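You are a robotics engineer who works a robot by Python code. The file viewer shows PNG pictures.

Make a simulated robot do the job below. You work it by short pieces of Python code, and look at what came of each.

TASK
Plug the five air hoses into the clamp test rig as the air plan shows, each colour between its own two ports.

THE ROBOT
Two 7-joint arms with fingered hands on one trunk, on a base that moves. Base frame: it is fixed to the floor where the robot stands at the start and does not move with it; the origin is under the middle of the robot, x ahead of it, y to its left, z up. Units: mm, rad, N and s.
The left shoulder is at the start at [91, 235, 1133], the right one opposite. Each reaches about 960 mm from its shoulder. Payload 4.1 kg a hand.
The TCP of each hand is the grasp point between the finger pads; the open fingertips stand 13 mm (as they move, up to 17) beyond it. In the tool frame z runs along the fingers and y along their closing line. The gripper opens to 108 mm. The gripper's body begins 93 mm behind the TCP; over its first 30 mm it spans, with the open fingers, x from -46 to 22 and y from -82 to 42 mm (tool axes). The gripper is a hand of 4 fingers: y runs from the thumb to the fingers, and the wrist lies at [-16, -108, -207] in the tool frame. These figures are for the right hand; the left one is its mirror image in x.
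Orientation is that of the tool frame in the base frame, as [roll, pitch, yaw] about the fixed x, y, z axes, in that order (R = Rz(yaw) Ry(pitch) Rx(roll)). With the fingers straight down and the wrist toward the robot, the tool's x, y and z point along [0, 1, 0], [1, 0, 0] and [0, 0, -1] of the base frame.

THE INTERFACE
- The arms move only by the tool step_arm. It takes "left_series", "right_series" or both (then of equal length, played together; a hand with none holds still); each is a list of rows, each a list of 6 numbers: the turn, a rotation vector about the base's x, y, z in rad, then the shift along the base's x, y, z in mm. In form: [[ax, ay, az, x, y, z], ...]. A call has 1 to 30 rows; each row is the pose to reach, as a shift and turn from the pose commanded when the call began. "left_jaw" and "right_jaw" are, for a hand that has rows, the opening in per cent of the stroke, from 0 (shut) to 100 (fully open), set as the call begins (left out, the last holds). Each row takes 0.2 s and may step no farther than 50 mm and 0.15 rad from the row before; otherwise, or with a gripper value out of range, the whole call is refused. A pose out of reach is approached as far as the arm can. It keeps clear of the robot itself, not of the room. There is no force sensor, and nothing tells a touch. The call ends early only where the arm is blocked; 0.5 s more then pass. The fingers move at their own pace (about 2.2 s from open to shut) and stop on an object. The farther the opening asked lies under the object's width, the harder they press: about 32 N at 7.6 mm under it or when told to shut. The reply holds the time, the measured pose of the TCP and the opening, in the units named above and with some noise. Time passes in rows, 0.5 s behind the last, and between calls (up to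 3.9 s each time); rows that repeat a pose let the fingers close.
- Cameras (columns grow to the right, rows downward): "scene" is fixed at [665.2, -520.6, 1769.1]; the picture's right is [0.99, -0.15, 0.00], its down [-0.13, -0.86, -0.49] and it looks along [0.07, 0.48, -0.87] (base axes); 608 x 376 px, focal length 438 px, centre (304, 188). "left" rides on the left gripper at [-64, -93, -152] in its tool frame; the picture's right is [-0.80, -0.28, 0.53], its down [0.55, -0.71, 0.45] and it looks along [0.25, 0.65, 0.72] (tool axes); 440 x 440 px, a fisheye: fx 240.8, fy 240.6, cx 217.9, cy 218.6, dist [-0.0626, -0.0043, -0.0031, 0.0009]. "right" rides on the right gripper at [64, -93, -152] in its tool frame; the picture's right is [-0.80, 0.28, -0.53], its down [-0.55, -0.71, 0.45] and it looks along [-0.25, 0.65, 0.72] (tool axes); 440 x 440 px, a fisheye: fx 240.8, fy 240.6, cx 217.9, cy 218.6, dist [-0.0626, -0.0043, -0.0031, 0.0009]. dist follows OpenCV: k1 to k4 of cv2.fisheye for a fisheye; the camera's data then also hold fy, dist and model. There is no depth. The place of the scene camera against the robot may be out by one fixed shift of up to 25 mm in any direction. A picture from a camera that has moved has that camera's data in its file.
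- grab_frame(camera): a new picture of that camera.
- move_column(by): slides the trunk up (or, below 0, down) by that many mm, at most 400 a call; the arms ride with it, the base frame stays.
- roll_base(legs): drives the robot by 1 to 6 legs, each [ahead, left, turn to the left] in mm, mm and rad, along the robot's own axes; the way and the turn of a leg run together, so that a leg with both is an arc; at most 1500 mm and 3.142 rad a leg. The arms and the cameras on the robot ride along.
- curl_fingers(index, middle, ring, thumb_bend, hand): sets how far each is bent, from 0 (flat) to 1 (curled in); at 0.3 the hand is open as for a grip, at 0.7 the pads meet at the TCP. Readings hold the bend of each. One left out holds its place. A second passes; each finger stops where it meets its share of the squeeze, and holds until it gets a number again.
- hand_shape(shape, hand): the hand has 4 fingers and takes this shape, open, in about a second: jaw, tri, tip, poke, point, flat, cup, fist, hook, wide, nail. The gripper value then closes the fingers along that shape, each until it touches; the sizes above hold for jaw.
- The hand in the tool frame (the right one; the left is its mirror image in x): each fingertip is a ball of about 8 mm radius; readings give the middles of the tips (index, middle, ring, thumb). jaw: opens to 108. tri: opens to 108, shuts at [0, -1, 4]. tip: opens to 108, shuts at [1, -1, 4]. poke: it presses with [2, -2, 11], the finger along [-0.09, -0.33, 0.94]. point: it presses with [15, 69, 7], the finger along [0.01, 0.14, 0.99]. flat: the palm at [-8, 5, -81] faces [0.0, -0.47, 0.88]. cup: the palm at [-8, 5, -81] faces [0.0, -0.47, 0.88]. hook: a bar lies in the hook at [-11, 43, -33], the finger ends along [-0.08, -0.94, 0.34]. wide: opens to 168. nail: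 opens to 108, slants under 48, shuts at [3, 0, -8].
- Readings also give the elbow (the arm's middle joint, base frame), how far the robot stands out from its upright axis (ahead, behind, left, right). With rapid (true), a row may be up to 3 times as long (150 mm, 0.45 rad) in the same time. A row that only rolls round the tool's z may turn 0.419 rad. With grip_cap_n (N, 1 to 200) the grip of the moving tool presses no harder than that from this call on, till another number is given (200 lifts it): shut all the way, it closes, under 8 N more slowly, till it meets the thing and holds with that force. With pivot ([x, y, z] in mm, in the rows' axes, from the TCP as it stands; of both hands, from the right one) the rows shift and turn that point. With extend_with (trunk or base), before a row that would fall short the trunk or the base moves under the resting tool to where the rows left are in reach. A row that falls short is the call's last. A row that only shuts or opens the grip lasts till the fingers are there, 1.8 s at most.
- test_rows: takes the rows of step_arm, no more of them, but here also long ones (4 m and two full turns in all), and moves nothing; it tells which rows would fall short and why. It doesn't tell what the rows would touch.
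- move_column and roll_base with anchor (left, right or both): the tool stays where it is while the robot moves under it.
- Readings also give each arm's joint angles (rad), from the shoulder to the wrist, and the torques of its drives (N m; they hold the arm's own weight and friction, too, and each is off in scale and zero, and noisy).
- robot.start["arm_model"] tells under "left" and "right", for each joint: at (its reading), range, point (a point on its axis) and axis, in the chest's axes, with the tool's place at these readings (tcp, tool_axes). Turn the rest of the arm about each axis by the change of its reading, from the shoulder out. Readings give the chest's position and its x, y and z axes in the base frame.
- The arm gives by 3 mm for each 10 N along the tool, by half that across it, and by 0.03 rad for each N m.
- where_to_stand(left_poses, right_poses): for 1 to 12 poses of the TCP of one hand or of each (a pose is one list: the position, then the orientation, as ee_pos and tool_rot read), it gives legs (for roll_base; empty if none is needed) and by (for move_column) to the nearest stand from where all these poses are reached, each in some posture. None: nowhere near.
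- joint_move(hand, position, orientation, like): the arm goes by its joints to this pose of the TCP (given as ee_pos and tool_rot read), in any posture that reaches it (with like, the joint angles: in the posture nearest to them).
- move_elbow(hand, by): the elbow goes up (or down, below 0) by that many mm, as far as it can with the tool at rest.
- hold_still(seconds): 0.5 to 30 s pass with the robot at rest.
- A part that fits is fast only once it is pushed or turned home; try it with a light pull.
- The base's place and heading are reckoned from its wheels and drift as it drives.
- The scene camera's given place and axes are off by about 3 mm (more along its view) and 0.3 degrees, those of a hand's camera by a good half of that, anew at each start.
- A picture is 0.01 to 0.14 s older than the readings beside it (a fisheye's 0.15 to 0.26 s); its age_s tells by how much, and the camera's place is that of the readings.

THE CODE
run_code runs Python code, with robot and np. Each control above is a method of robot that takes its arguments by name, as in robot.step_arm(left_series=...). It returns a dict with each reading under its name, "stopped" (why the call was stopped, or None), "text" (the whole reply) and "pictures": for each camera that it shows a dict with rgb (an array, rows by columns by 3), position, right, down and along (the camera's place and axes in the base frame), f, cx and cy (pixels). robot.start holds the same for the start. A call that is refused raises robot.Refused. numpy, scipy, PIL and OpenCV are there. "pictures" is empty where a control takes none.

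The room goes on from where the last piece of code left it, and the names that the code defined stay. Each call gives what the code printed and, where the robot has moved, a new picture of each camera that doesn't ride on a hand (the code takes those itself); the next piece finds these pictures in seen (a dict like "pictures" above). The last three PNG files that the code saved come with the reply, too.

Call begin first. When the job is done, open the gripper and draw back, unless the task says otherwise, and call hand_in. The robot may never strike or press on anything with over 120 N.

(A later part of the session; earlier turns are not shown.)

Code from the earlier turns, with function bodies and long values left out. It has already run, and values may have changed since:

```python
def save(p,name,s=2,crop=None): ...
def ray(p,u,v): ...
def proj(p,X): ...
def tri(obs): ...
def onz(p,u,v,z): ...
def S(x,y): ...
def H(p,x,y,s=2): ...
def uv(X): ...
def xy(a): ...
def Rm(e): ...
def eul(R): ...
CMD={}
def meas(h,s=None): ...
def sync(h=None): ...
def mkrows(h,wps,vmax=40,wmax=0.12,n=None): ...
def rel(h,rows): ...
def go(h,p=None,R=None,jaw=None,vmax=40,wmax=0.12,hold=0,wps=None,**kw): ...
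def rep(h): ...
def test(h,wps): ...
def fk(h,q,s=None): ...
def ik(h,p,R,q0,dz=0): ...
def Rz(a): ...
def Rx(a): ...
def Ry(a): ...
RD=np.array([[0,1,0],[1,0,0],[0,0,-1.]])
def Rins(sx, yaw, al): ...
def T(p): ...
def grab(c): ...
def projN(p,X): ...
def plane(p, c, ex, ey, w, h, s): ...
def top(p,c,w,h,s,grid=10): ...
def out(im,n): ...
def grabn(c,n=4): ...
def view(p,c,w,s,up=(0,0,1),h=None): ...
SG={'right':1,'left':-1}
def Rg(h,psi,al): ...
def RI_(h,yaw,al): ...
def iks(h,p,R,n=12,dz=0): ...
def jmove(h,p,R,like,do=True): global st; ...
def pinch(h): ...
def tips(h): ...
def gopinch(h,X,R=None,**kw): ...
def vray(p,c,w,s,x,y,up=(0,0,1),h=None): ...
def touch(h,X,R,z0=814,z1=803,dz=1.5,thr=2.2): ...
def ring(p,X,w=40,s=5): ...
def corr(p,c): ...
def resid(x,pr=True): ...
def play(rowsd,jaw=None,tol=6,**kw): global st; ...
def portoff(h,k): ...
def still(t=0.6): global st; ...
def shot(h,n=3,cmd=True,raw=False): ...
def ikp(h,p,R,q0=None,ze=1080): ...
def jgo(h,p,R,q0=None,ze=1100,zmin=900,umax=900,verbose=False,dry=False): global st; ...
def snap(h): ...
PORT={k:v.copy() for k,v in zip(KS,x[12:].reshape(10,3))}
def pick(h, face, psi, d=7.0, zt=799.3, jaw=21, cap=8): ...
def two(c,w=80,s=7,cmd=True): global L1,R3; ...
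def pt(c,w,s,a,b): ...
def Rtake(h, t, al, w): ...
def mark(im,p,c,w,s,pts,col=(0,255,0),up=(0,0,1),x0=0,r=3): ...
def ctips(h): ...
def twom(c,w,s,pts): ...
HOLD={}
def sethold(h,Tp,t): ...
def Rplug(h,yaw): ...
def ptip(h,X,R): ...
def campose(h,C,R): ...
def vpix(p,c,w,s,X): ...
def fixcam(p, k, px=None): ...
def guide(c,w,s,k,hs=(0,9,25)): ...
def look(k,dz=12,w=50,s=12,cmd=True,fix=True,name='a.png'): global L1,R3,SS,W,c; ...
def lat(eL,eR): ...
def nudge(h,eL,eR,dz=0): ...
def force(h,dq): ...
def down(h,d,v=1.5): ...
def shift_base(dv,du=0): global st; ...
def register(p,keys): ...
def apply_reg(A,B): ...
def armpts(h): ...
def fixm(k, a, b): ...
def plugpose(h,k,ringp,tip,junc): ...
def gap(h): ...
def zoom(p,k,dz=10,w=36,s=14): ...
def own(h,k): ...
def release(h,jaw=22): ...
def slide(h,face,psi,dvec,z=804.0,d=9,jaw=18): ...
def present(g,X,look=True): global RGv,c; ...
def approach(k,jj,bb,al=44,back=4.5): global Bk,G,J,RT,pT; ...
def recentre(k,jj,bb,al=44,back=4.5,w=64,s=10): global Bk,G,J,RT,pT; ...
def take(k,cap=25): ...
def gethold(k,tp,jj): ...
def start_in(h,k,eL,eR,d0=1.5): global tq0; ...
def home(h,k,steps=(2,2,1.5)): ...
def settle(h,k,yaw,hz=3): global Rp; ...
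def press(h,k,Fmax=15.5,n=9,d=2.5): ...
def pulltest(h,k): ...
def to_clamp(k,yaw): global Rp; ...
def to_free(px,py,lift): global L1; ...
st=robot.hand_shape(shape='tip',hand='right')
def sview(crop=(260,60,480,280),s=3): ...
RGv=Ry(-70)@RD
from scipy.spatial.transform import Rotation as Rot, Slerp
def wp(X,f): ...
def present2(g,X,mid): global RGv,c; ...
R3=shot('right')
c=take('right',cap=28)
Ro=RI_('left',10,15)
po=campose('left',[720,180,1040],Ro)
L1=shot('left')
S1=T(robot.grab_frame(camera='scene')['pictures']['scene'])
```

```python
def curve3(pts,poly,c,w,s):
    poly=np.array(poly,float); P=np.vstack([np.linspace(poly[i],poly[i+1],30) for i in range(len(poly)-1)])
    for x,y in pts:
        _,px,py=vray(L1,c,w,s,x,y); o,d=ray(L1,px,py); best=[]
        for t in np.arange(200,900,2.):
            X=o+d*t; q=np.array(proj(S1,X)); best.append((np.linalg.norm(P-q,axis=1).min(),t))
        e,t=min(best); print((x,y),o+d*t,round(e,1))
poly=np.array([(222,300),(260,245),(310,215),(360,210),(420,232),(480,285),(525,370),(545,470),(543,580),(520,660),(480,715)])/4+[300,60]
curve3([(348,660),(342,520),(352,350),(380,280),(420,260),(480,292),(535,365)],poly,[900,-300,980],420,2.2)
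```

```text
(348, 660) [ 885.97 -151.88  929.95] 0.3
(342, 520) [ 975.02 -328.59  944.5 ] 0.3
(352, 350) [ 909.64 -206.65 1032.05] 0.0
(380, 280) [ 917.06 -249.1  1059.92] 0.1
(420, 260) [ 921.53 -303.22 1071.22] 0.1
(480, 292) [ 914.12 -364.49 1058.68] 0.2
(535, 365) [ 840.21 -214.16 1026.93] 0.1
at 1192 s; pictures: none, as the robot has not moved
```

```python
k='D'; Rp=Rplug('right',10); R0=CMD['right'][1]; Rt=Ry(12)@Rp
print(Rt@HOLD['right'][1])
sl=Slerp([0,1],Rot.from_matrix([R0,Rt]))
w=[wp([790,-110,1050],0.35),wp([830,-200,1130],0.7),wp([870,-260,1130],1),wp([874,-269,1020],1),(ptip('right',PORT[k]+[0,0,100],Rp),Rp),(ptip('right',PORT[k]+[0,0,30],Rp),Rp)]
tx=test('right',w); print(tx); assert tx.startswith('every')
go('right',wps=w[:3],vmax=15,wmax=0.07); still(); rep('right'); print(st['right_fingertips'])
L1=shot('left'); out(view(L1,[900,-300,1050],520,1.8),'a.png')
```

```text
[-0.21 -0.   -0.98]
every row is in reach
right fingertips at the last pose, as now bent (base frame): [[912.0, -18.0, 921.0], [874.0, -49.0, 968.0], [879.0, -51.0, 988.0], [919.0, -37.0, 922.0]]
right p [ 872.26 -260.68 1161.6 ] err [-1.24 -0.25 -0.68] roterr(mrad) [ 3.4   2.61 -3.66] w 5.7 q [1.571, 0.761, -0.99, 1.754, 1.389, -0.906, -0.468] elb [ 597.71 -678.51 1198.8 ]
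[[1.6, 8.6, 5.0], [-9.0, -2.8, -63.2], [-27.4, -5.2, -71.3], [1.0, -11.5, 2.2]]
at 1200 s; pictures: scene, a.png
```

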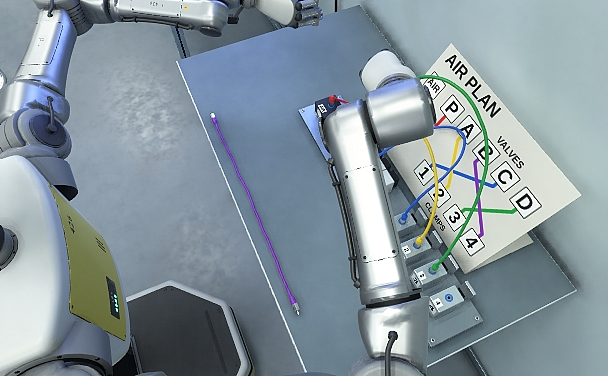

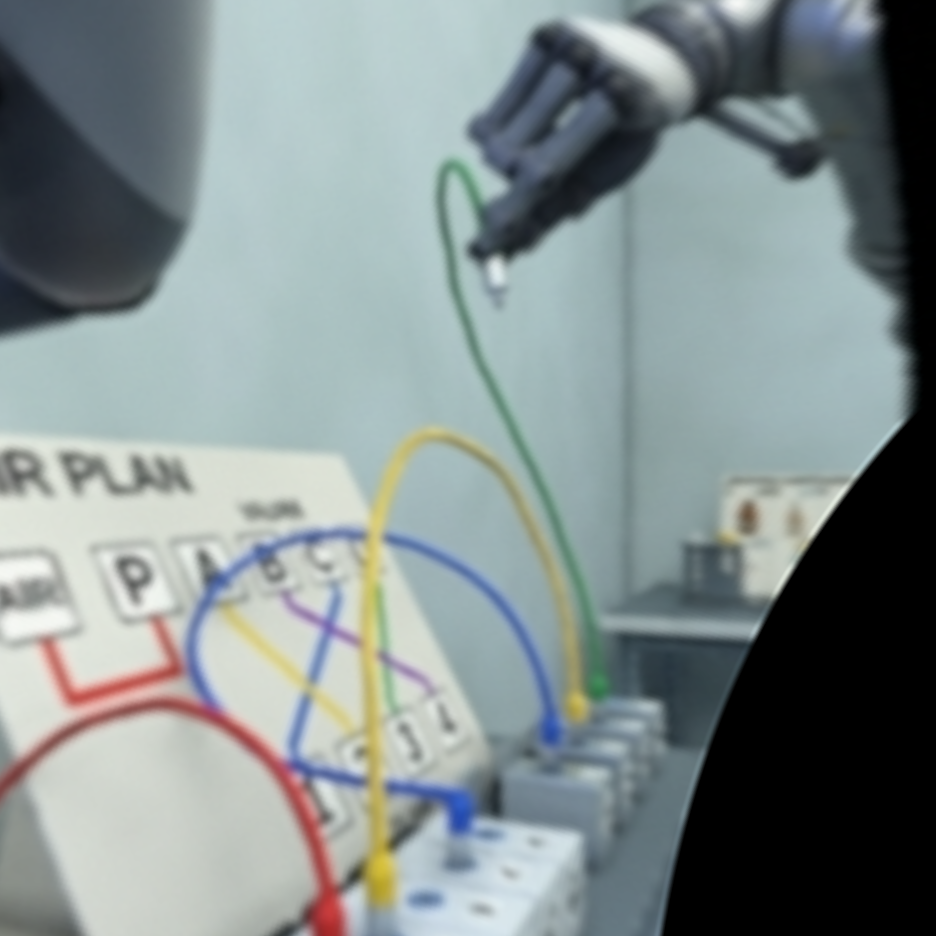

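```python
go('right',wps=w[3:5],vmax=12); still(); rep('right'); print(st['right_fingertips'])
L1=shot('left'); out(view(L1,[900,-300,1000],420,2.2),'a.png')
```

```text
right p [ 872.6  -269.18  994.2 ] err [-0.18  0.35  0.26] roterr(mrad) [ 0.25 -0.05  3.62] w 5.7 q [1.175, 0.717, -1.084, 1.92, 0.723, -0.712, -0.361] elb [ 578.48 -705.97 1053.6 ]
[[1.6, 8.6, 5.0], [-9.0, -2.8, -63.2], [-27.4, -5.2, -71.3], [1.0, -11.5, 2.2]]
at 1204 s; pictures: scene, a.png
```

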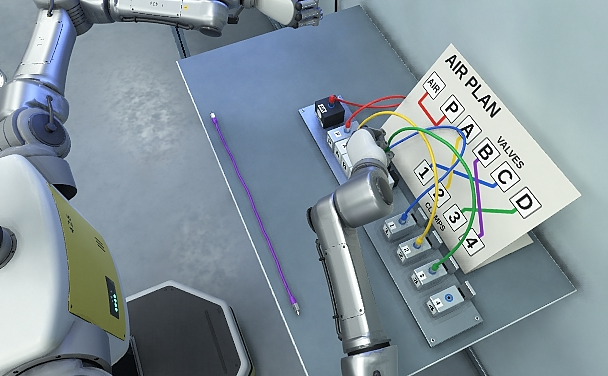

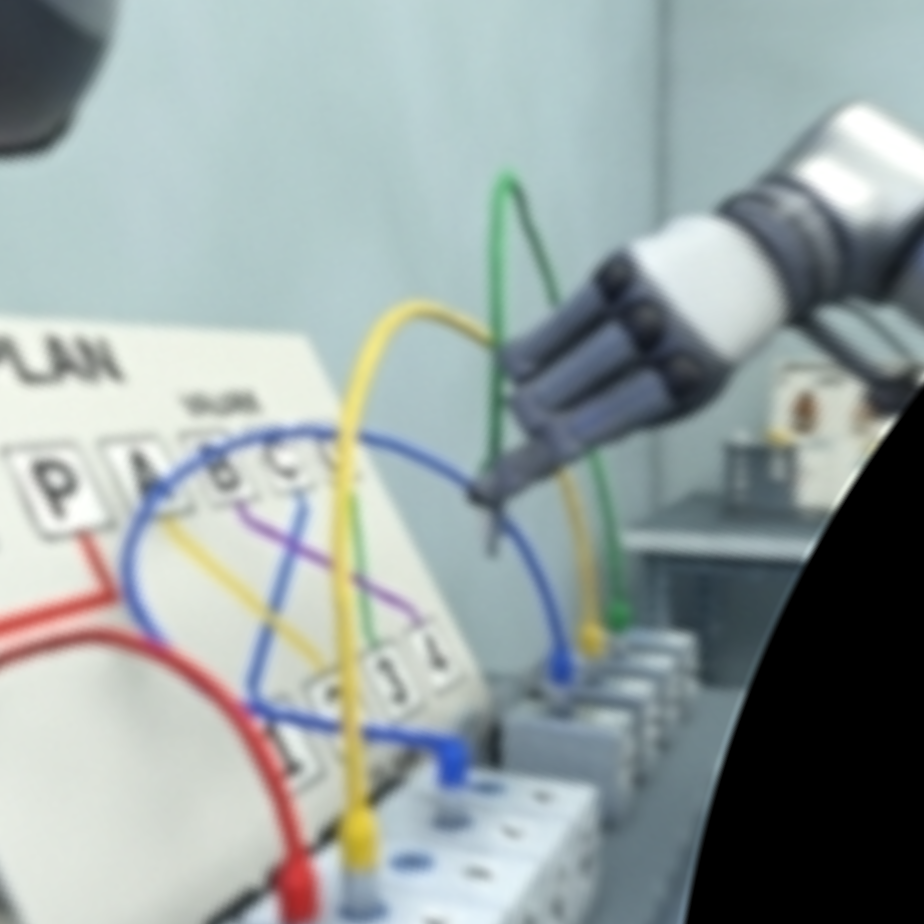

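```python
Ro=RI_('left',33,22); po=campose('left',[690,-40,950],Ro); print(po)
w2=[(po+[-10,60,50],Ro),(po,Ro)]
print(test('left',w2))
jgo('left',po+[-10,60,50],Ro,q0=[.6,1.2,-.7,1.9,.6,-.4,-.5],dry=True); jgo('left',po,Ro,q0=[.6,1.2,-.7,1.9,.6,-.4,-.5],dry=True)
```

```text
[879.83 -27.02 952.42]
every row is in reach
left fingertips at the last pose, as now bent (base frame): [[859.0, 194.0, 953.0], [823.0, 179.0, 980.0], [819.0, 180.0, 1000.0], [840.0, 211.0, 955.0]]
ik [ 0.86  1.35 -1.07  2.11  0.06 -0.85  0.22] 0.0 0.4 path [869.83  32.98 996.  ] [ 894.15  117.76 1065.65]
ik [ 1.04  1.22 -1.38  2.05 -0.11 -0.94  0.43] 0.0 0.46 path [879.83 -27.02 947.31] [ 894.74  117.76 1065.65]
at 1204 s; pictures: scene
```

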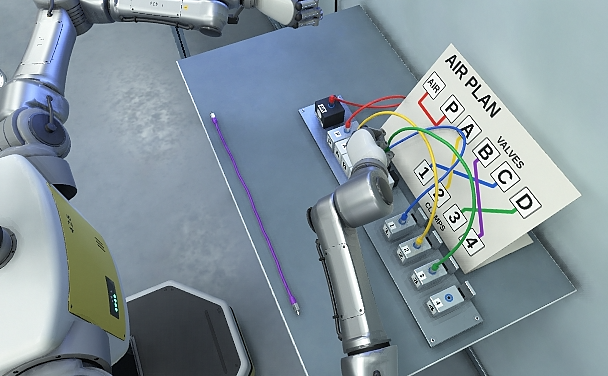

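```python
jgo('left',po+[-10,60,50],Ro,q0=[.6,1.2,-.7,1.9,.6,-.4,-.5],umax=930)
go('left',po,Ro,vmax=15); rep('left'); armpts('left')
go('right',ptip('right',PORT[k]+[0,0,40],Rp),vmax=10)
go('right',ptip('right',PORT[k]+[0,0,16],Rp),vmax=5); still()
look(k,dz=18,w=60,s=10,fix=False); out(np.hstack([np.asarray(L1['rgb']),np.asarray(R3['rgb'])]).astype(np.uint8),'b.png')
```

```text
left p [877.91 -26.27 952.8 ] err [-1.92  0.76  0.38] roterr(mrad) [ 2.08 -0.05  0.77] w 10.3 q [0.852, 1.161, -1.107, 2.08, -0.049, -0.979, 0.218] elb [ 464.    237.33 1044.7 ]
left elbow [ 466.12  240.59 1044.78] wrist [ 659.18  -36.47 1047.92] [ 711.49  -41.92 1031.8 ] cam [690. -40. 950.]
at 1212 s; pictures: scene, a.png, b.png
```

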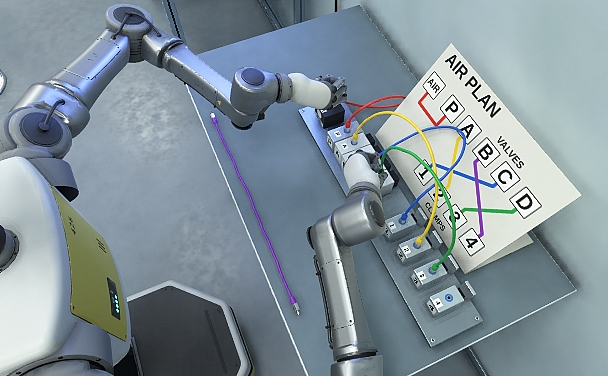

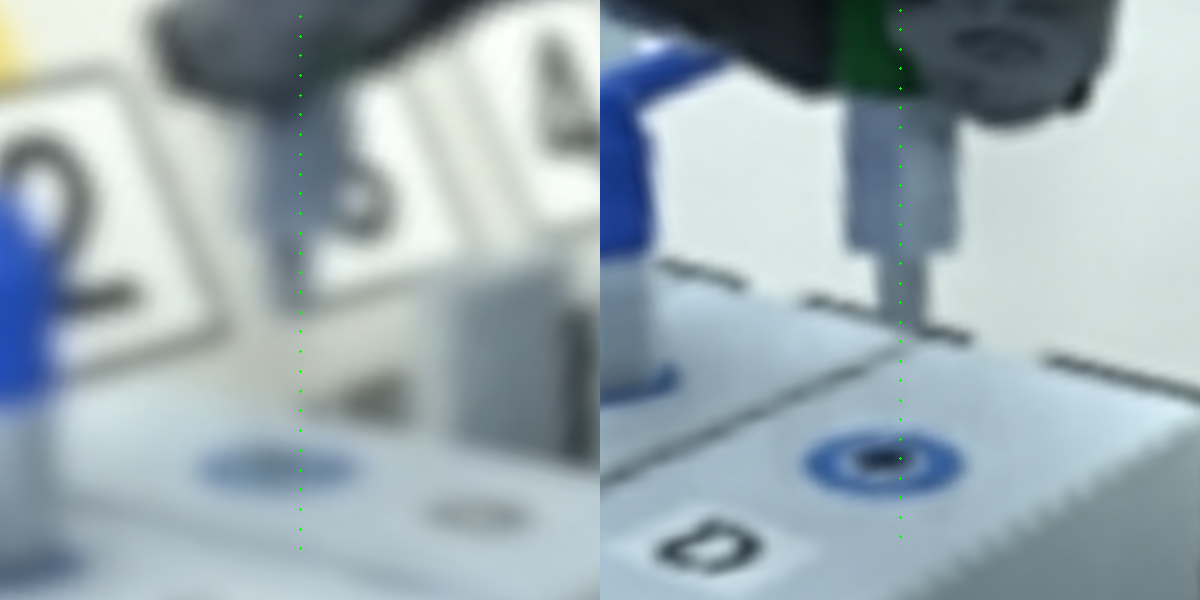

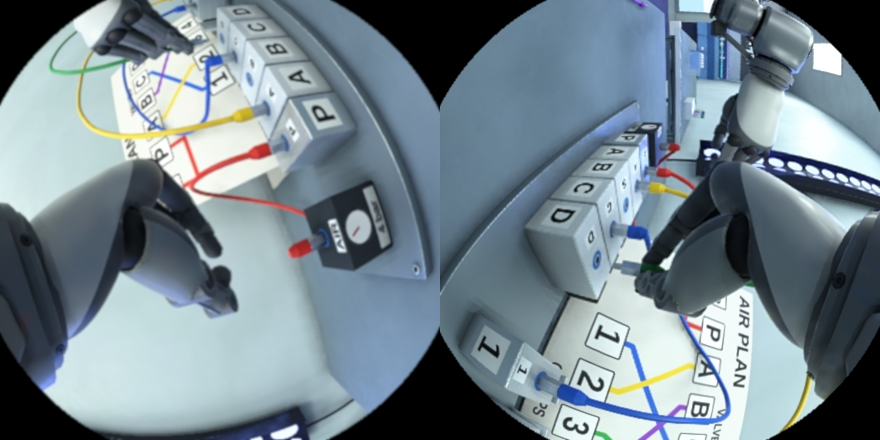

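```python
plugpose('right',k,((277,468),(884,463)),((288,305),(903,320)),((301,65),(899,80)))
settle('right',k,10)
```

```text
cam shift [-1.9  -1.36 -0.49]
cam shift [ 0.9  -1.38 -0.25]
[ 0.28 -2.27 16.26] [0.3, 0.3]
[-1.01 -2.69 40.82] [0.2, 0.2]
len 24.591444957158167
axis [ 0.05  0.02 -1.  ]
hold (array([23.53, -4.56, 21.63]), array([ 0.77, -0.06,  0.64])) alpha 39.63337974518985
at 1214 s; pictures: scene, a.png
```

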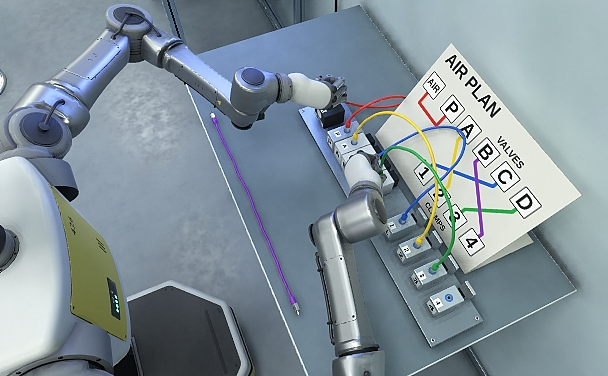

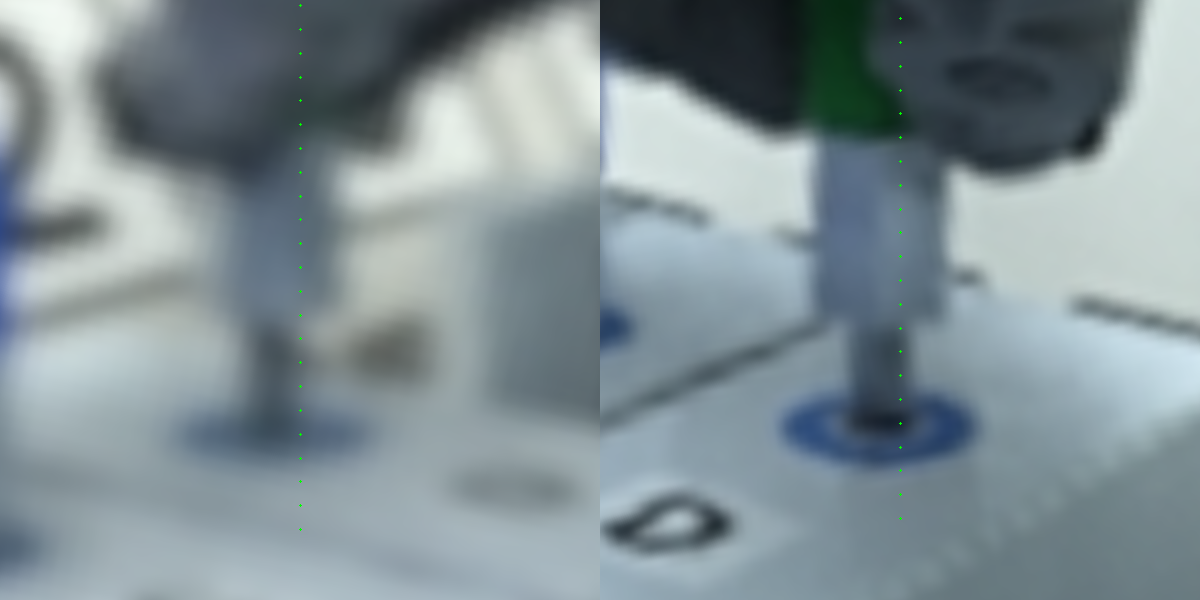

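```python
start_in('right',k,-0.25,0.15)
```

```text
err [0.48 0.52 1.02] dtq [-2.2  -0.49 -1.9  -0.1   0.46 -0.46  0.23] F [-1.07  0.02 -3.23] tips [  1.6   8.6   5.    0.  -12.1   1.6]
err [1.72 0.49 3.82] dtq [-4.97 -0.55 -3.68 -0.3   0.86 -0.84  0.31] F [-2.42 -0.6  -6.46] tips [  1.6   8.6   5.    0.  -12.1   1.6]
at 1218 s; pictures: scene, a.png
```

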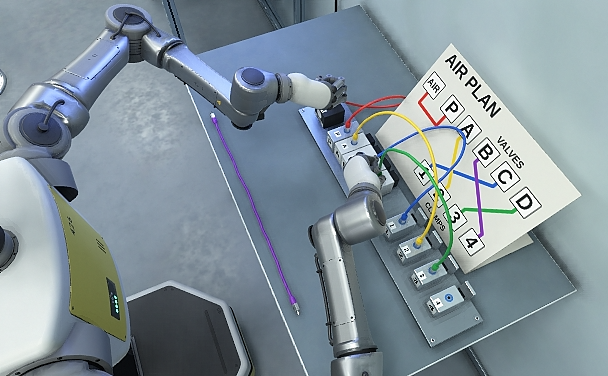

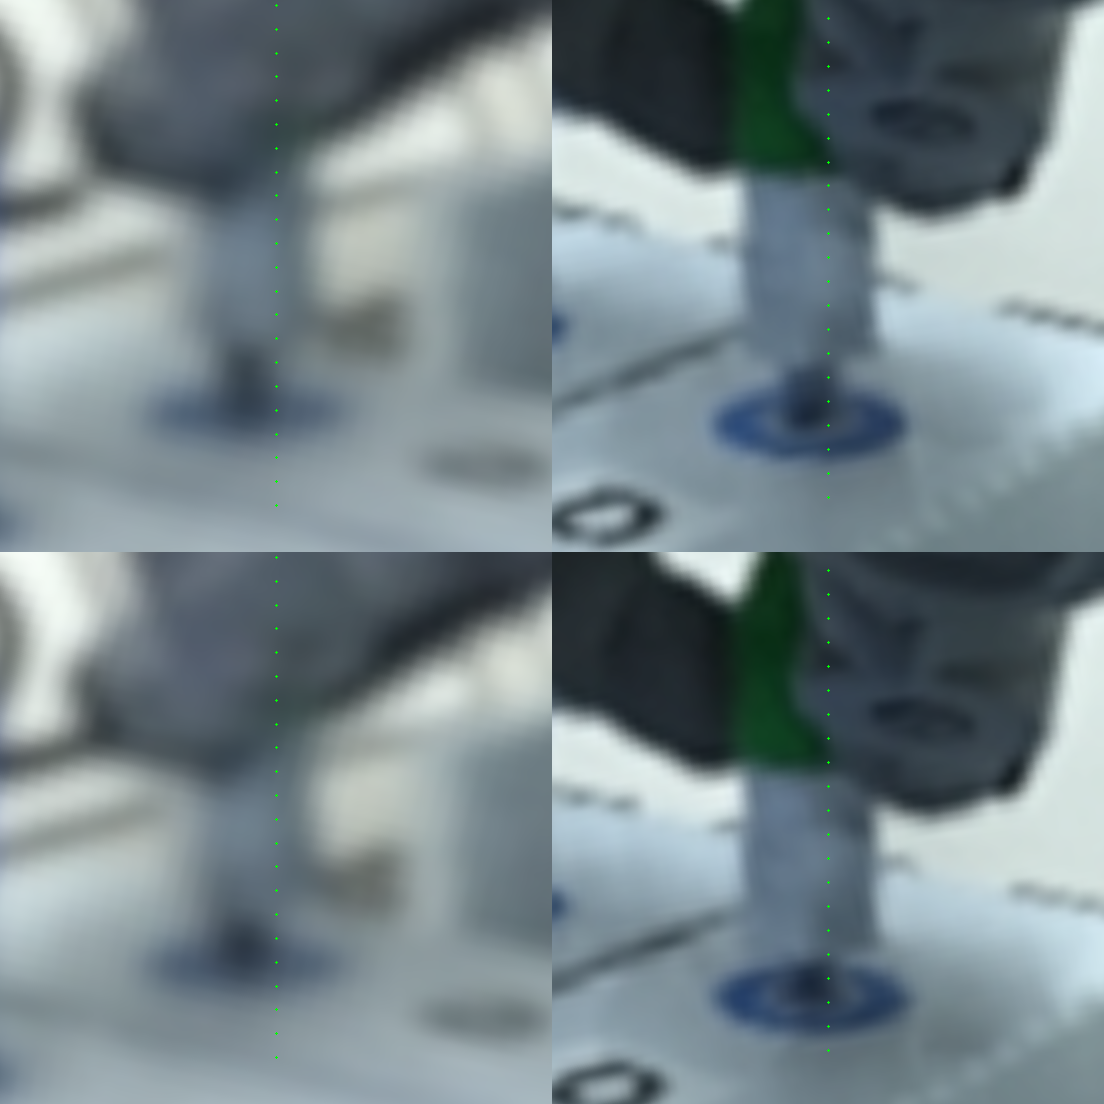

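```python
a=press('right',k,Fmax=16); b=pulltest('right',k); out(np.vstack([a,b]),'a.png')
```

```text
err [0.58 0.49 4.22] dtq [-6.5  -0.84 -5.33 -1.11  1.23 -1.06  0.43] F [-1.01  0.57 -9.78] tips [  1.6   8.6   5.    0.  -12.1   1.6]
err [-0.6  -0.01  5.82] dtq [-8.38 -0.22 -6.12 -0.93  1.42 -1.36  0.6 ] F [ -3.66  -1.65 -10.77] tips [  0.4   7.3   4.3   0.  -12.1   1.6]
err [-0.1  -0.46  5.42] dtq [-5.68 -1.23 -4.75 -0.49  1.13 -0.95  0.41] F [-1.82  0.69 -8.43] tips [  0.4   7.3   4.3   0.  -12.1   1.6]
err [-0.79  1.91  7.32] dtq [-9.5  -1.8  -8.16 -1.06  1.66 -1.39  0.65] F [ -2.27   1.41 -14.2 ] tips [  0.4   7.3   4.3   0.  -12.1   1.6]
err [-0.72  1.79  9.32] dtq [-11.95  -1.71 -10.23  -0.84   2.24  -1.76   0.82] F [ -5.33   0.03 -16.83] tips [  1.9   7.9   4.3   0.  -12.1   1.6]
err [-0.52  1.42  0.5 ] dtq [-2.22  0.62 -0.8  -0.47  0.25 -0.59  0.04] F [-1.09 -1.79 -2.03] tips [  0.6   7.4   3.6   1.  -11.5   2.2]
err [-0.43 -0.16 -1.4 ] dtq [ 3.96  0.38  3.09  0.95 -0.67  0.51 -0.2 ] F [-0.31 -0.69  6.06] tips [  2.3   8.7   3.8  -0.2 -11.3   1.4]
at 1229 s; pictures: scene, a.png
```

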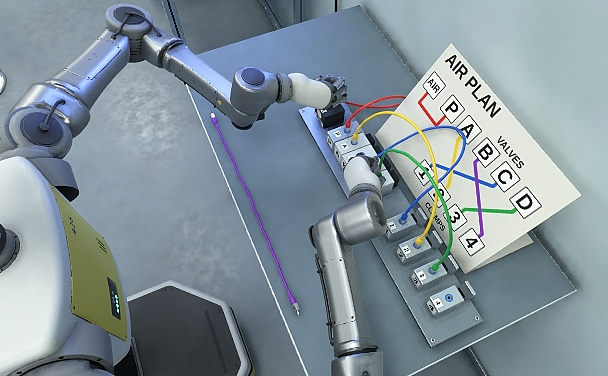

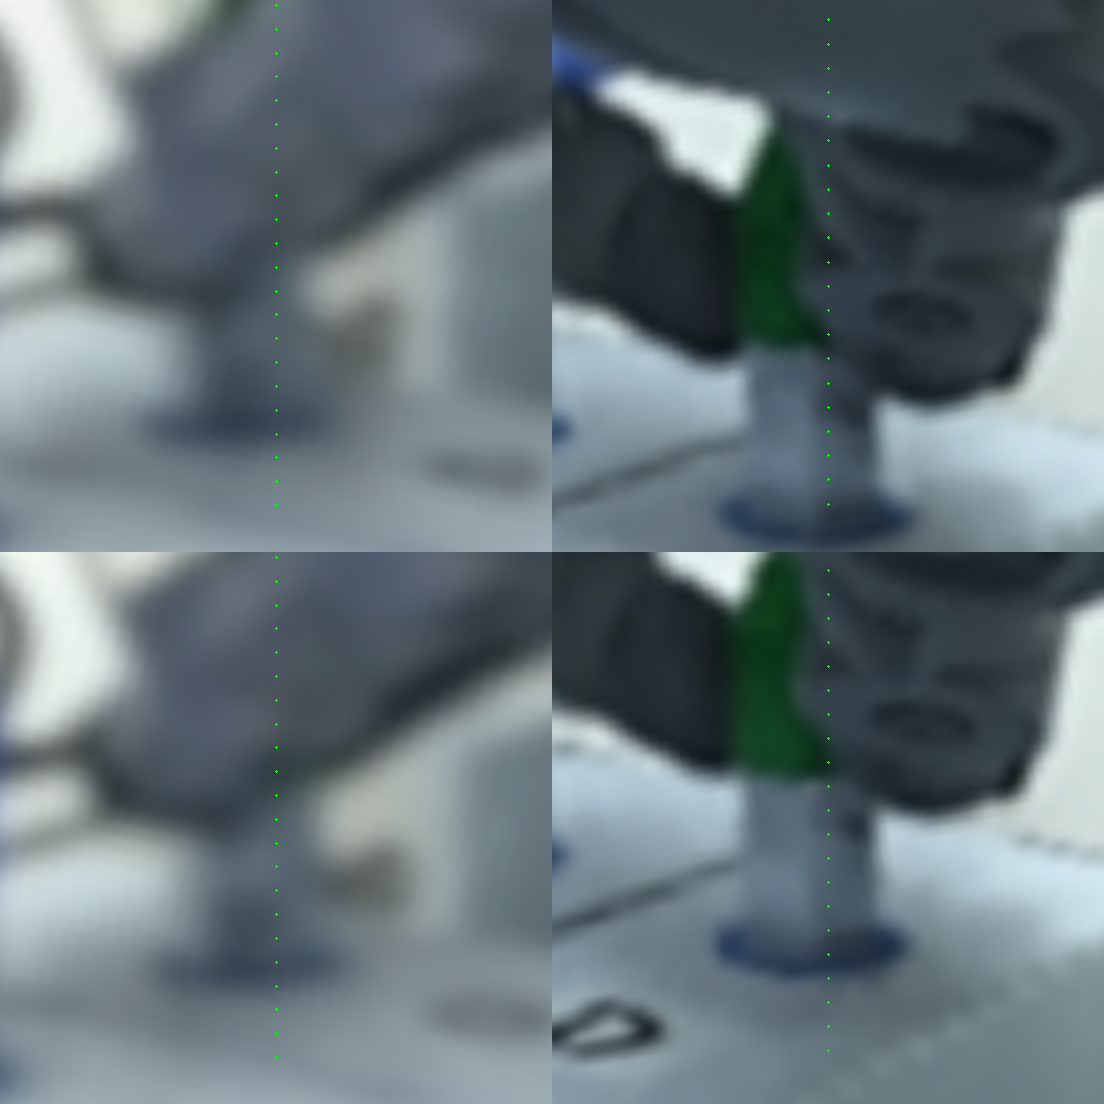

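```python
down('right',7,v=2); release('right')
go('right',CMD['right'][0]+[-70,0,60],vmax=20); still()
L1=shot('left');R3=shot('right')
out(np.hstack([view(L1,PORT[k]+[0,0,18],90,6),view(R3,PORT[k]+[0,0,18],90,6)]),'a.png')
go('left',CMD['left'][0]+[-20,70,70],vmax=20); still(); L1=shot('left'); out(view(L1,[880,-330,980],420,2.2),'b.png'); print(st['trunk travel left (down, up)'],st['stands out'],st['robot x, y, heading'])
```

```text
err [0.68 0.88 4.6 ] dtq [-4.46 -0.45 -3.39 -0.5   0.85 -0.76  0.35] F [-1.74 -0.34 -6.1 ] tips [  1.2   7.7   4.4  -0.2 -11.3   1.4]
err [0.87 0.41 0.9 ] dtq [-1.74  0.44 -1.21 -0.43  0.27 -0.56  0.08] F [-0.79 -1.25 -2.14] tips [  1.2   7.7   4.4  -0.2 -11.3   1.4]
[-625.0, 315.0] [713.0, 289.0, 663.0, 493.0] [231.4, -247.4, 0.249]
at 1243 s; pictures: scene, a.png, b.png
```

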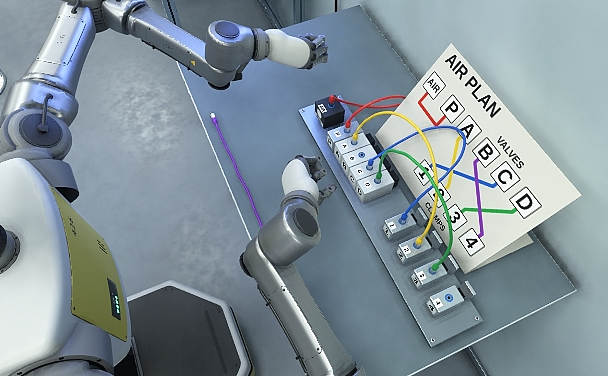

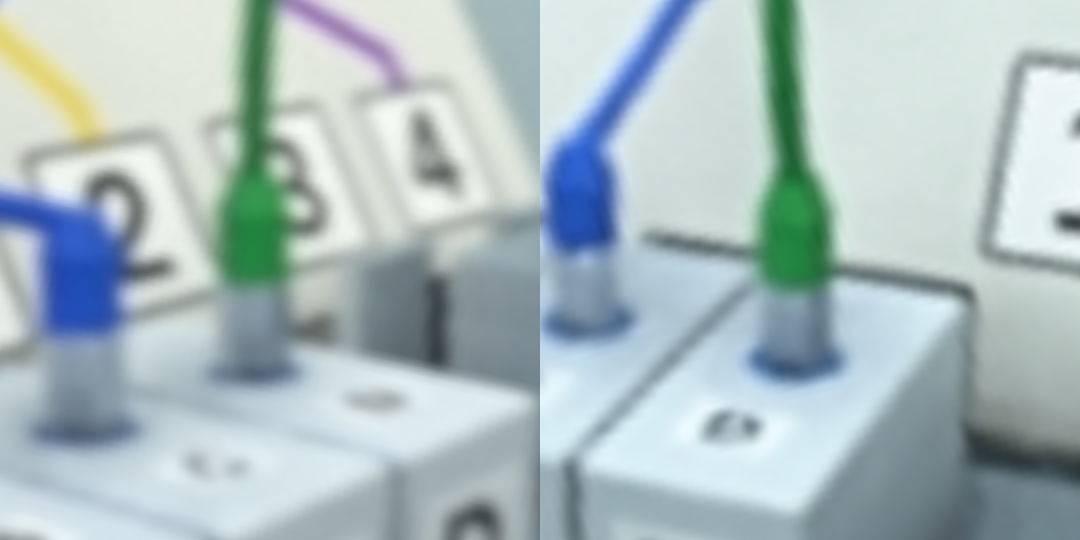

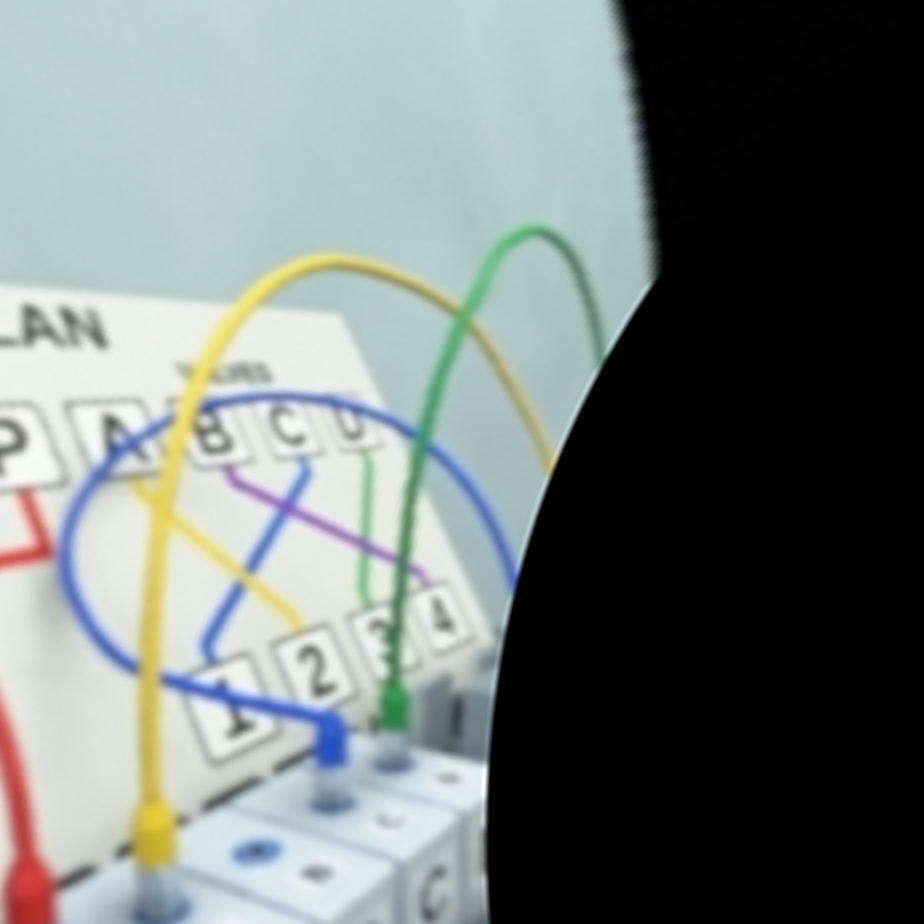

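```python
go('right',[700,-380,1020],vmax=25)
go('left',[780,120,1030],vmax=25)
old={h:CMD[h] for h in CMD}; ch0=np.array(st['chest position'])
st=robot.move_column(by=150); print(st['stopped'],ch0,st['chest position'])
for h in CMD: CMD[h]=(old[h][0]+[0,0,150],old[h][1]); rep(h)
for p in ([600,-480,960],[590,-510,872],[585,-450,835],[585,-450,799],[680,-520,950]):
    print(p); jgo('right',p,RD,q0=[.7,1.2,-.7,2.2,.8,-1.3,1.2],dry=True,ze=1200)
```

```text
None [ 234.4 -247.2 1119.8] [235.7, -248.0, 1264.6]
left p [ 779.72  119.99 1181.8 ] err [-0.28 -0.01  1.8 ] roterr(mrad) [ 3.56 -0.29 -0.44] w 10.3 q [0.607, 1.794, -0.935, 2.267, -0.099, -0.59, 0.527] elb [ 296.52  308.48 1347.7 ]
right p [ 700.18 -380.14 1170.  ] err [ 0.18 -0.14  0.  ] roterr(mrad) [ 1.47  3.3  -1.66] w 24.0 q [1.299, 1.267, -1.328, 2.515, 0.55, -0.635, 0.094] elb [ 471.95 -842.36 1313.3 ]
[600, -480, 960]
ik [ 0.18  0.23 -0.53  2.51 -0.07 -2.    0.58] 0.0 0.0 path [ 600.03 -479.99  959.98] [ 696.95 -351.45 1172.68]
[590, -510, 872]
ik [ 0.93  1.13 -1.81  2.46  0.04 -1.35  1.91] 0.0 0.05 path [ 590.01 -510.    871.99] [ 696.95 -379.77 1172.68]
[585, -450, 835]
ik [ 1.06  0.89 -2.    2.37  0.04 -1.45  2.11] 0.0 0.15 path [ 585. -450.  835.] [ 696.95 -379.77 1172.68]
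[585, -450, 799]
ik [ 1.04  0.85 -2.06  2.27 -0.01 -1.4   2.16] 0.0 0.24 path [ 585. -450.  799.] [ 697.78 -379.77 1172.68]
[680, -520, 950]
ik [ 0.91  1.17 -1.36  2.4   0.43 -1.33  1.59] 0.0 0.11 path [ 680. -520.  950.] [ 704.04 -379.77 1172.68]
at 1248 s; pictures: scene
```

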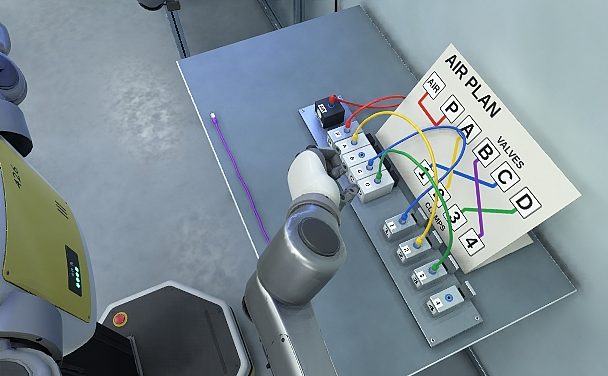

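```python
st_=robot.hand_shape(shape='nail',hand='right');go('right',jaw=20,hold=4,grip_cap_n=8)
jgo('right',[640,-505,910],RD,q0=[.9,1.1,-1.6,2.4,.2,-1.35,1.8],verbose=True,ze=1200); go('right',[598,-505,868]); still(); rep('right')
R3=shot('right'); out(top(R3,[585,-440,805.5],140,120,6),'a.png')
```

```text
ik [ 0.95  1.14 -1.61  2.43  0.25 -1.34  1.77] 0.0 0.08 path [ 640.01 -505.    910.  ] [ 696.96 -380.52 1172.05]
right p [ 597.74 -507.39  868.1 ] err [-0.26 -2.39  0.1 ] roterr(mrad) [-1.    0.59  2.68] w 21.9 q [0.759, 1.098, -1.611, 2.436, 0.051, -1.388, 1.772] elb [ 433.12 -847.68 1150.2 ]
at 1255 s; pictures: scene, a.png
```

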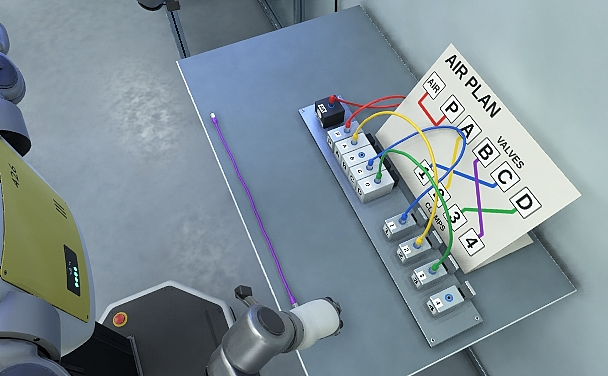

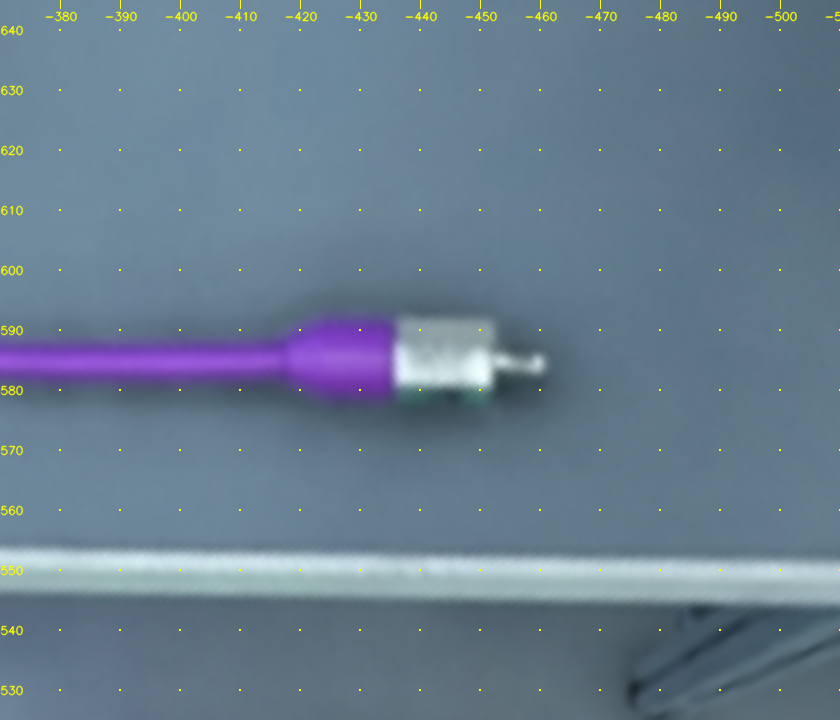

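```python
print(test('right',[([585,-447,835],RD),([585,-447,799],RD),([585,-447,835],RD)]))
pick('right',(584.8,-452.2),-90.5,d=7,zt=799.4,jaw=20)
R3=shot('right'); X=CMD['right'][0]; out(view(R3,X+[0,0,3],80,8),'a.png')
```

```text
every row is in reach
right fingertips at the last pose, as now bent (base frame): [[701.0, -267.0, 842.0], [682.0, -284.0, 886.0], [683.0, -303.0, 895.0], [664.0, -280.0, 844.0]]
right p [ 584.83 -446.94  801.6 ] err [-0.01  0.66  2.2 ] roterr(mrad) [ 0.99 -1.6   3.4 ] w 22.2 q [0.7, 0.864, -1.672, 2.271, -0.049, -1.463, 1.829] elb [ 450.16 -793.35 1074.2 ]
dtorque [-1.19 -0.51 -0.54 -0.43  0.46  0.02 -0.07] [[ 603.23 -444.75  809.43]
 [ 565.12 -446.05  810.47]]
8.2 [[2.8, 11.7, -7.7], [-8.8, -4.8, -57.9], [-27.6, -6.5, -66.9], [1.4, -11.8, -9.3]]
4.5 [[3.0, 10.1, -7.1], [-9.4, -3.0, -63.0], [-27.0, -3.7, -69.9], [2.6, -11.2, -9.1]]
at 1263 s; pictures: scene, a.png
```

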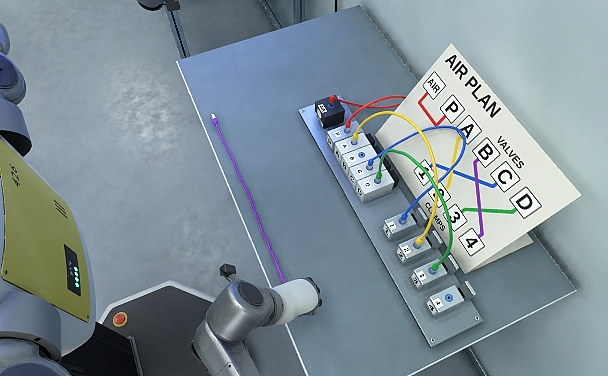

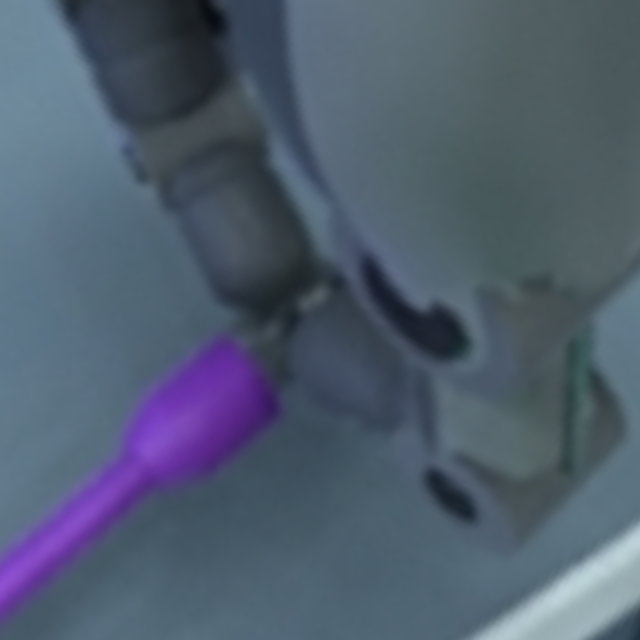

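```python
w=[([640,-520,870],RD),([720,-565,900],Ry(-20)@RD)]
tx=test('right',w); print(tx); assert tx.startswith('every')
go('right',wps=w,vmax=15,wmax=0.08); still(); rep('right')
old={h:CMD[h] for h in CMD}
st=robot.move_column(by=-150,anchor='right'); print(st['stopped'],st['chest position'],st['trunk travel left (down, up)'])
CMD['left']=(old['left'][0]-[0,0,150],old['left'][1]); rep('left'); rep('right'); print(st['right_fingertips'])
```

```text
every row is in reach
right fingertips at the last pose, as now bent (base frame): [[850.0, -347.0, 911.0], [824.0, -367.0, 958.0], [825.0, -385.0, 964.0], [831.0, -354.0, 905.0]]
right p [ 720.02 -564.55  898.6 ] err [ 0.02  0.45 -1.4 ] roterr(mrad) [-3.    3.47 -0.33] w 3.6 q [0.731, 1.19, -1.496, 2.178, -0.244, -1.107, 1.838] elb [ 408.49 -871.77 1169.7 ]
None [233.9, -247.6, 1119.2] [-625.0, 315.0]
left p [ 779.18  118.79 1031.9 ] err [-0.82 -1.21  1.9 ] roterr(mrad) [ 3.56 -0.29 -0.44] w 10.3 q [0.59, 1.784, -0.923, 2.264, -0.106, -0.595, 0.525] elb [ 298.93  307.81 1198.5 ]
right p [ 720.39 -564.34  899.2 ] err [ 0.39  0.66 -0.8 ] roterr(mrad) [-3.    3.47 -0.33] w 4.3 q [0.974, 1.379, -1.403, 2.457, 0.122, -1.208, 1.71] elb [ 409.12 -885.95 1116.7 ]
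[[3.0, 10.1, -7.1], [-9.4, -3.0, -63.0], [-27.0, -3.7, -69.9], [2.7, -11.8, -9.1]]
at 1270 s; pictures: scene
```

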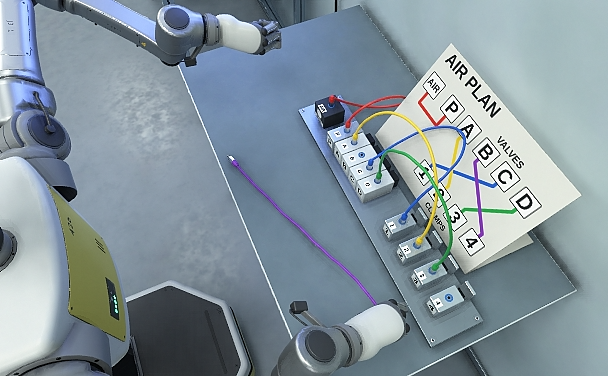

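```python
S1=T(robot.grab_frame(camera='scene')['pictures']['scene'])
poly=[(378,175),(381,160),(390,151),(405,152),(422,164),(438,186),(449,215),(452,240),(445,260),(435,268)]
curve3([(398,650),(408,520),(435,400),(480,285),(535,230),(585,285)],poly,[880,-330,980],420,2.2)
X=np.array([755,-572,950.])
print(test('right',[((CMD['right'][0]+X)/2,Ry(-45)@RD),(X,Ry(-70)@RD)]))
st_=robot.hand_shape(shape='tip',hand='left');go('left',jaw=27,hold=4,grip_cap_n=20)
jgo('left',[720,-80,1040],Ry(20)@Rg('left',-90,45),q0=[1.1,.9,-1,2,1.2,-1,1.7],dry=True)
jgo('left',X+[0,18,0],Ry(20)@Rg('left',-90,45),q0=[1.1,.9,-1,2,1.2,-1,1.7],dry=True)
for yaw in (20,10,0,-10):
    Rq=Rplug('left',yaw); print(yaw,ikp('left',ptip('left',PORT['4']-[0,0,20],Rq),Rq,[1.58,.25,-1.67,1.5,.35,-1.07,.8],1100))
```

```text
(398, 650) [ 981.43 -427.5   851.81] 0.2
(408, 520) [ 869.51 -269.18  962.42] 0.4
(435, 400) [ 922.41 -375.63 1006.58] 0.3
(480, 285) [ 861.04 -312.24 1056.99] 0.1
(535, 230) [ 839.49 -320.2  1079.07] 0.3
(585, 285) [ 876.37 -463.7  1070.44] 0.3
every row is in reach
right fingertips at the last pose, as now bent (base frame): [[877.0, -347.0, 961.0], [826.0, -373.0, 968.0], [824.0, -392.0, 969.0], [869.0, -350.0, 942.0]]
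ik [ 0.75  1.35 -0.39  2.17  1.69 -1.14  1.36] 0.0 0.34 path [ 720.    -80.   1011.17] [ 796.3   121.76 1040.  ]
ik [ 1.42  0.38 -1.3   1.73  0.94 -0.98  2.19] 0.0 0.78 path [ 755.   -554.    949.15] [ 877.67  121.04 1034.82]
20 (array([ 1.56,  0.03, -1.7 ,  1.21,  0.41, -0.95,  0.67]), np.float64(0.0012298178915925006), np.float64(0.4321122183490319))
10 (array([ 1.53,  0.11, -1.69,  1.27,  0.36, -0.8 ,  0.6 ]), np.float64(0.0007670414874196651), np.float64(0.5105905677238771))
0 (array([ 1.51,  0.17, -1.68,  1.3 ,  0.33, -0.61,  0.5 ]), np.float64(0.000631720190059092), np.float64(0.5751307524793672))
-10 (array([ 1.5 ,  0.22, -1.67,  1.3 ,  0.37, -0.42,  0.35]), np.float64(0.0006540266863570585), np.float64(0.6238802749058557))
at 1274 s; pictures: scene
```

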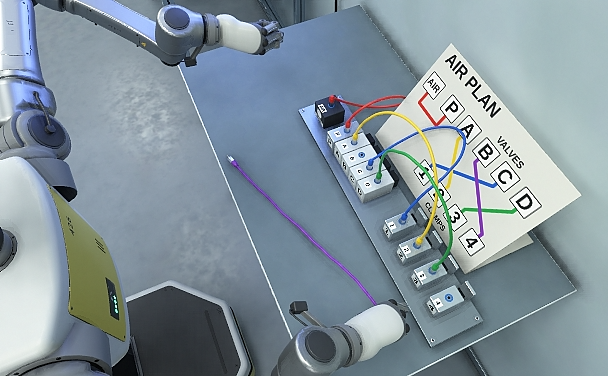

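```python
def present3(g,X,mid,a0=-25):
    global RGv,c
    k='left' if g=='right' else 'right'; s=SG[g]
    RGv=Ry(-70)@RD; X=np.array(X,float); p0=CMD[g][0]
    go(g,wps=[((p0+X)/2,Ry(a0)@RD),(X,RGv)],vmax=15,wmax=0.08); rep(g); armpts(g); print(st[g+'_fingertips'])
    RT=Ry(20)@Rg(k,-90*s,45)
    jgo(k,mid,RT,q0=[1.1,.9,-1,2,1.2,-1,1.7],verbose=True,umax=810)
    tx=test(k,[(X+[0,120*s,40],RT)]); assert tx.startswith('every'),tx
    go(k,X+[0,120*s,40],RT,vmax=25); still(); rep(k)
    c=X+[0,15*s,-2]; out(two(c,80,8),'a.png')
present3('right',X,[720,-80,1040],-45)
```

```text
right p [ 755.04 -572.6   949.8 ] err [ 0.04 -0.6  -0.2 ] roterr(mrad) [ 1.    7.14 -1.32] w 4.9 q [0.672, 1.232, -1.346, 2.133, -1.054, -1.33, 2.124] elb [ 393.85 -878.5  1020.3 ]
right elbow [ 392.76 -877.66 1022.46] wrist [ 521.87 -588.12  921.76] [ 574.46 -588.12  937.88] cam [ 581.4  -506.57  914.57]
[[2.7, 9.5, -7.9], [-9.4, -3.0, -63.0], [-27.0, -3.7, -69.9], [2.7, -11.8, -9.1]]
ik [ 0.75  1.36 -0.39  2.18  1.7  -1.14  1.36] 0.0 0.33 path [ 720.    -80.   1011.18] [ 797.87  120.34 1040.  ]
left p [ 753.83 -451.99  988.5 ] err [-1.17  0.01 -1.5 ] roterr(mrad) [-0.05  2.54 -2.02] w 29.4 q [1.182, 0.506, -0.925, 1.972, 0.969, -1.29, 1.972] elb [ 612.43   14.05 1023.3 ]
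at 1286 s; pictures: scene, a.png
```

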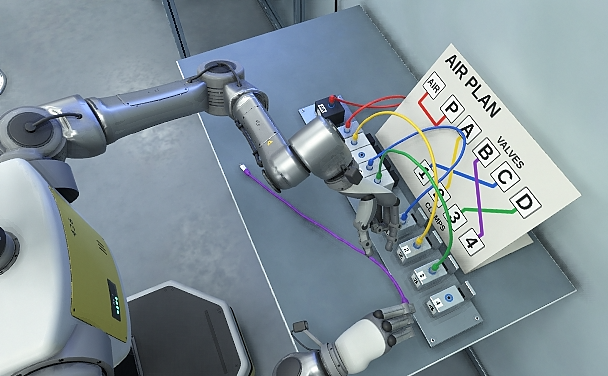

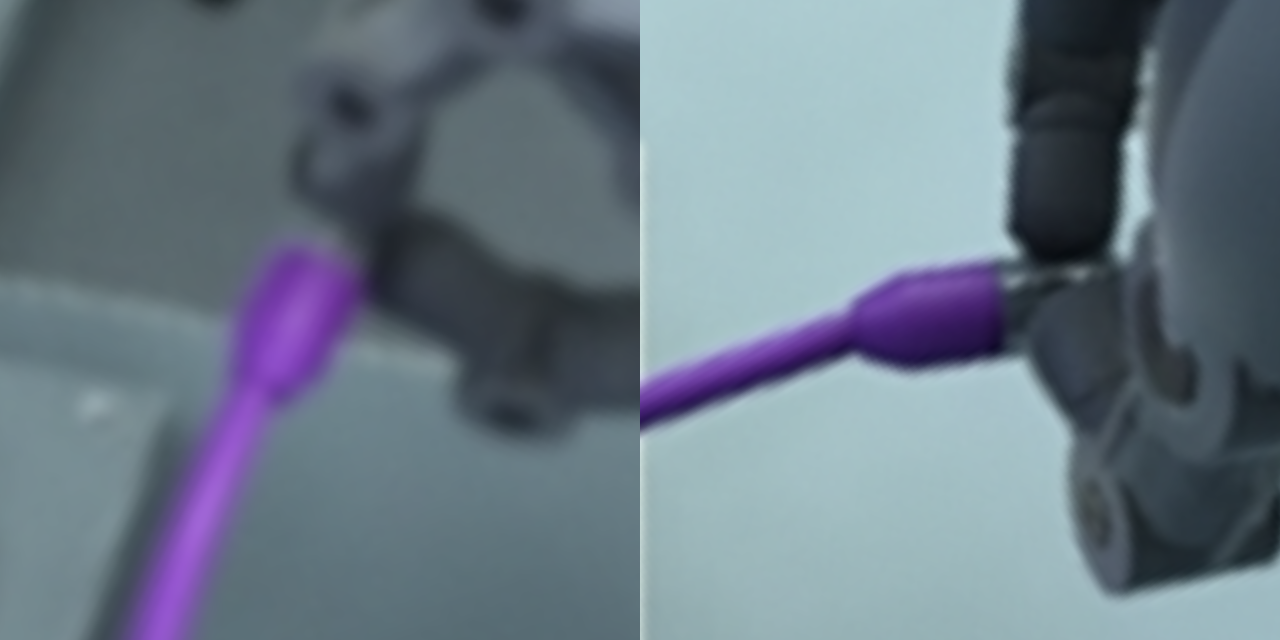

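```python
approach('left',((310,281),(999,307)),((263,392),(854,330)),al=40,back=5)
```

```text
[ 757.1  -562.18  949.86] [0.7, 0.7]
[ 759.6  -544.79  947.12] [0.4, 0.4]
t [-0.14 -0.98  0.15] 17.77442880582148
left p [ 760.76 -554.58  950.5 ] err [0.44 0.33 0.25] roterr(mrad) [-0.05  1.94  2.98] w 29.4 q [1.199, 0.288, -0.986, 1.677, 0.983, -1.084, 1.759] elb [ 615.06  -68.15 1003.6 ]
at 1291 s; pictures: scene, a.png
```

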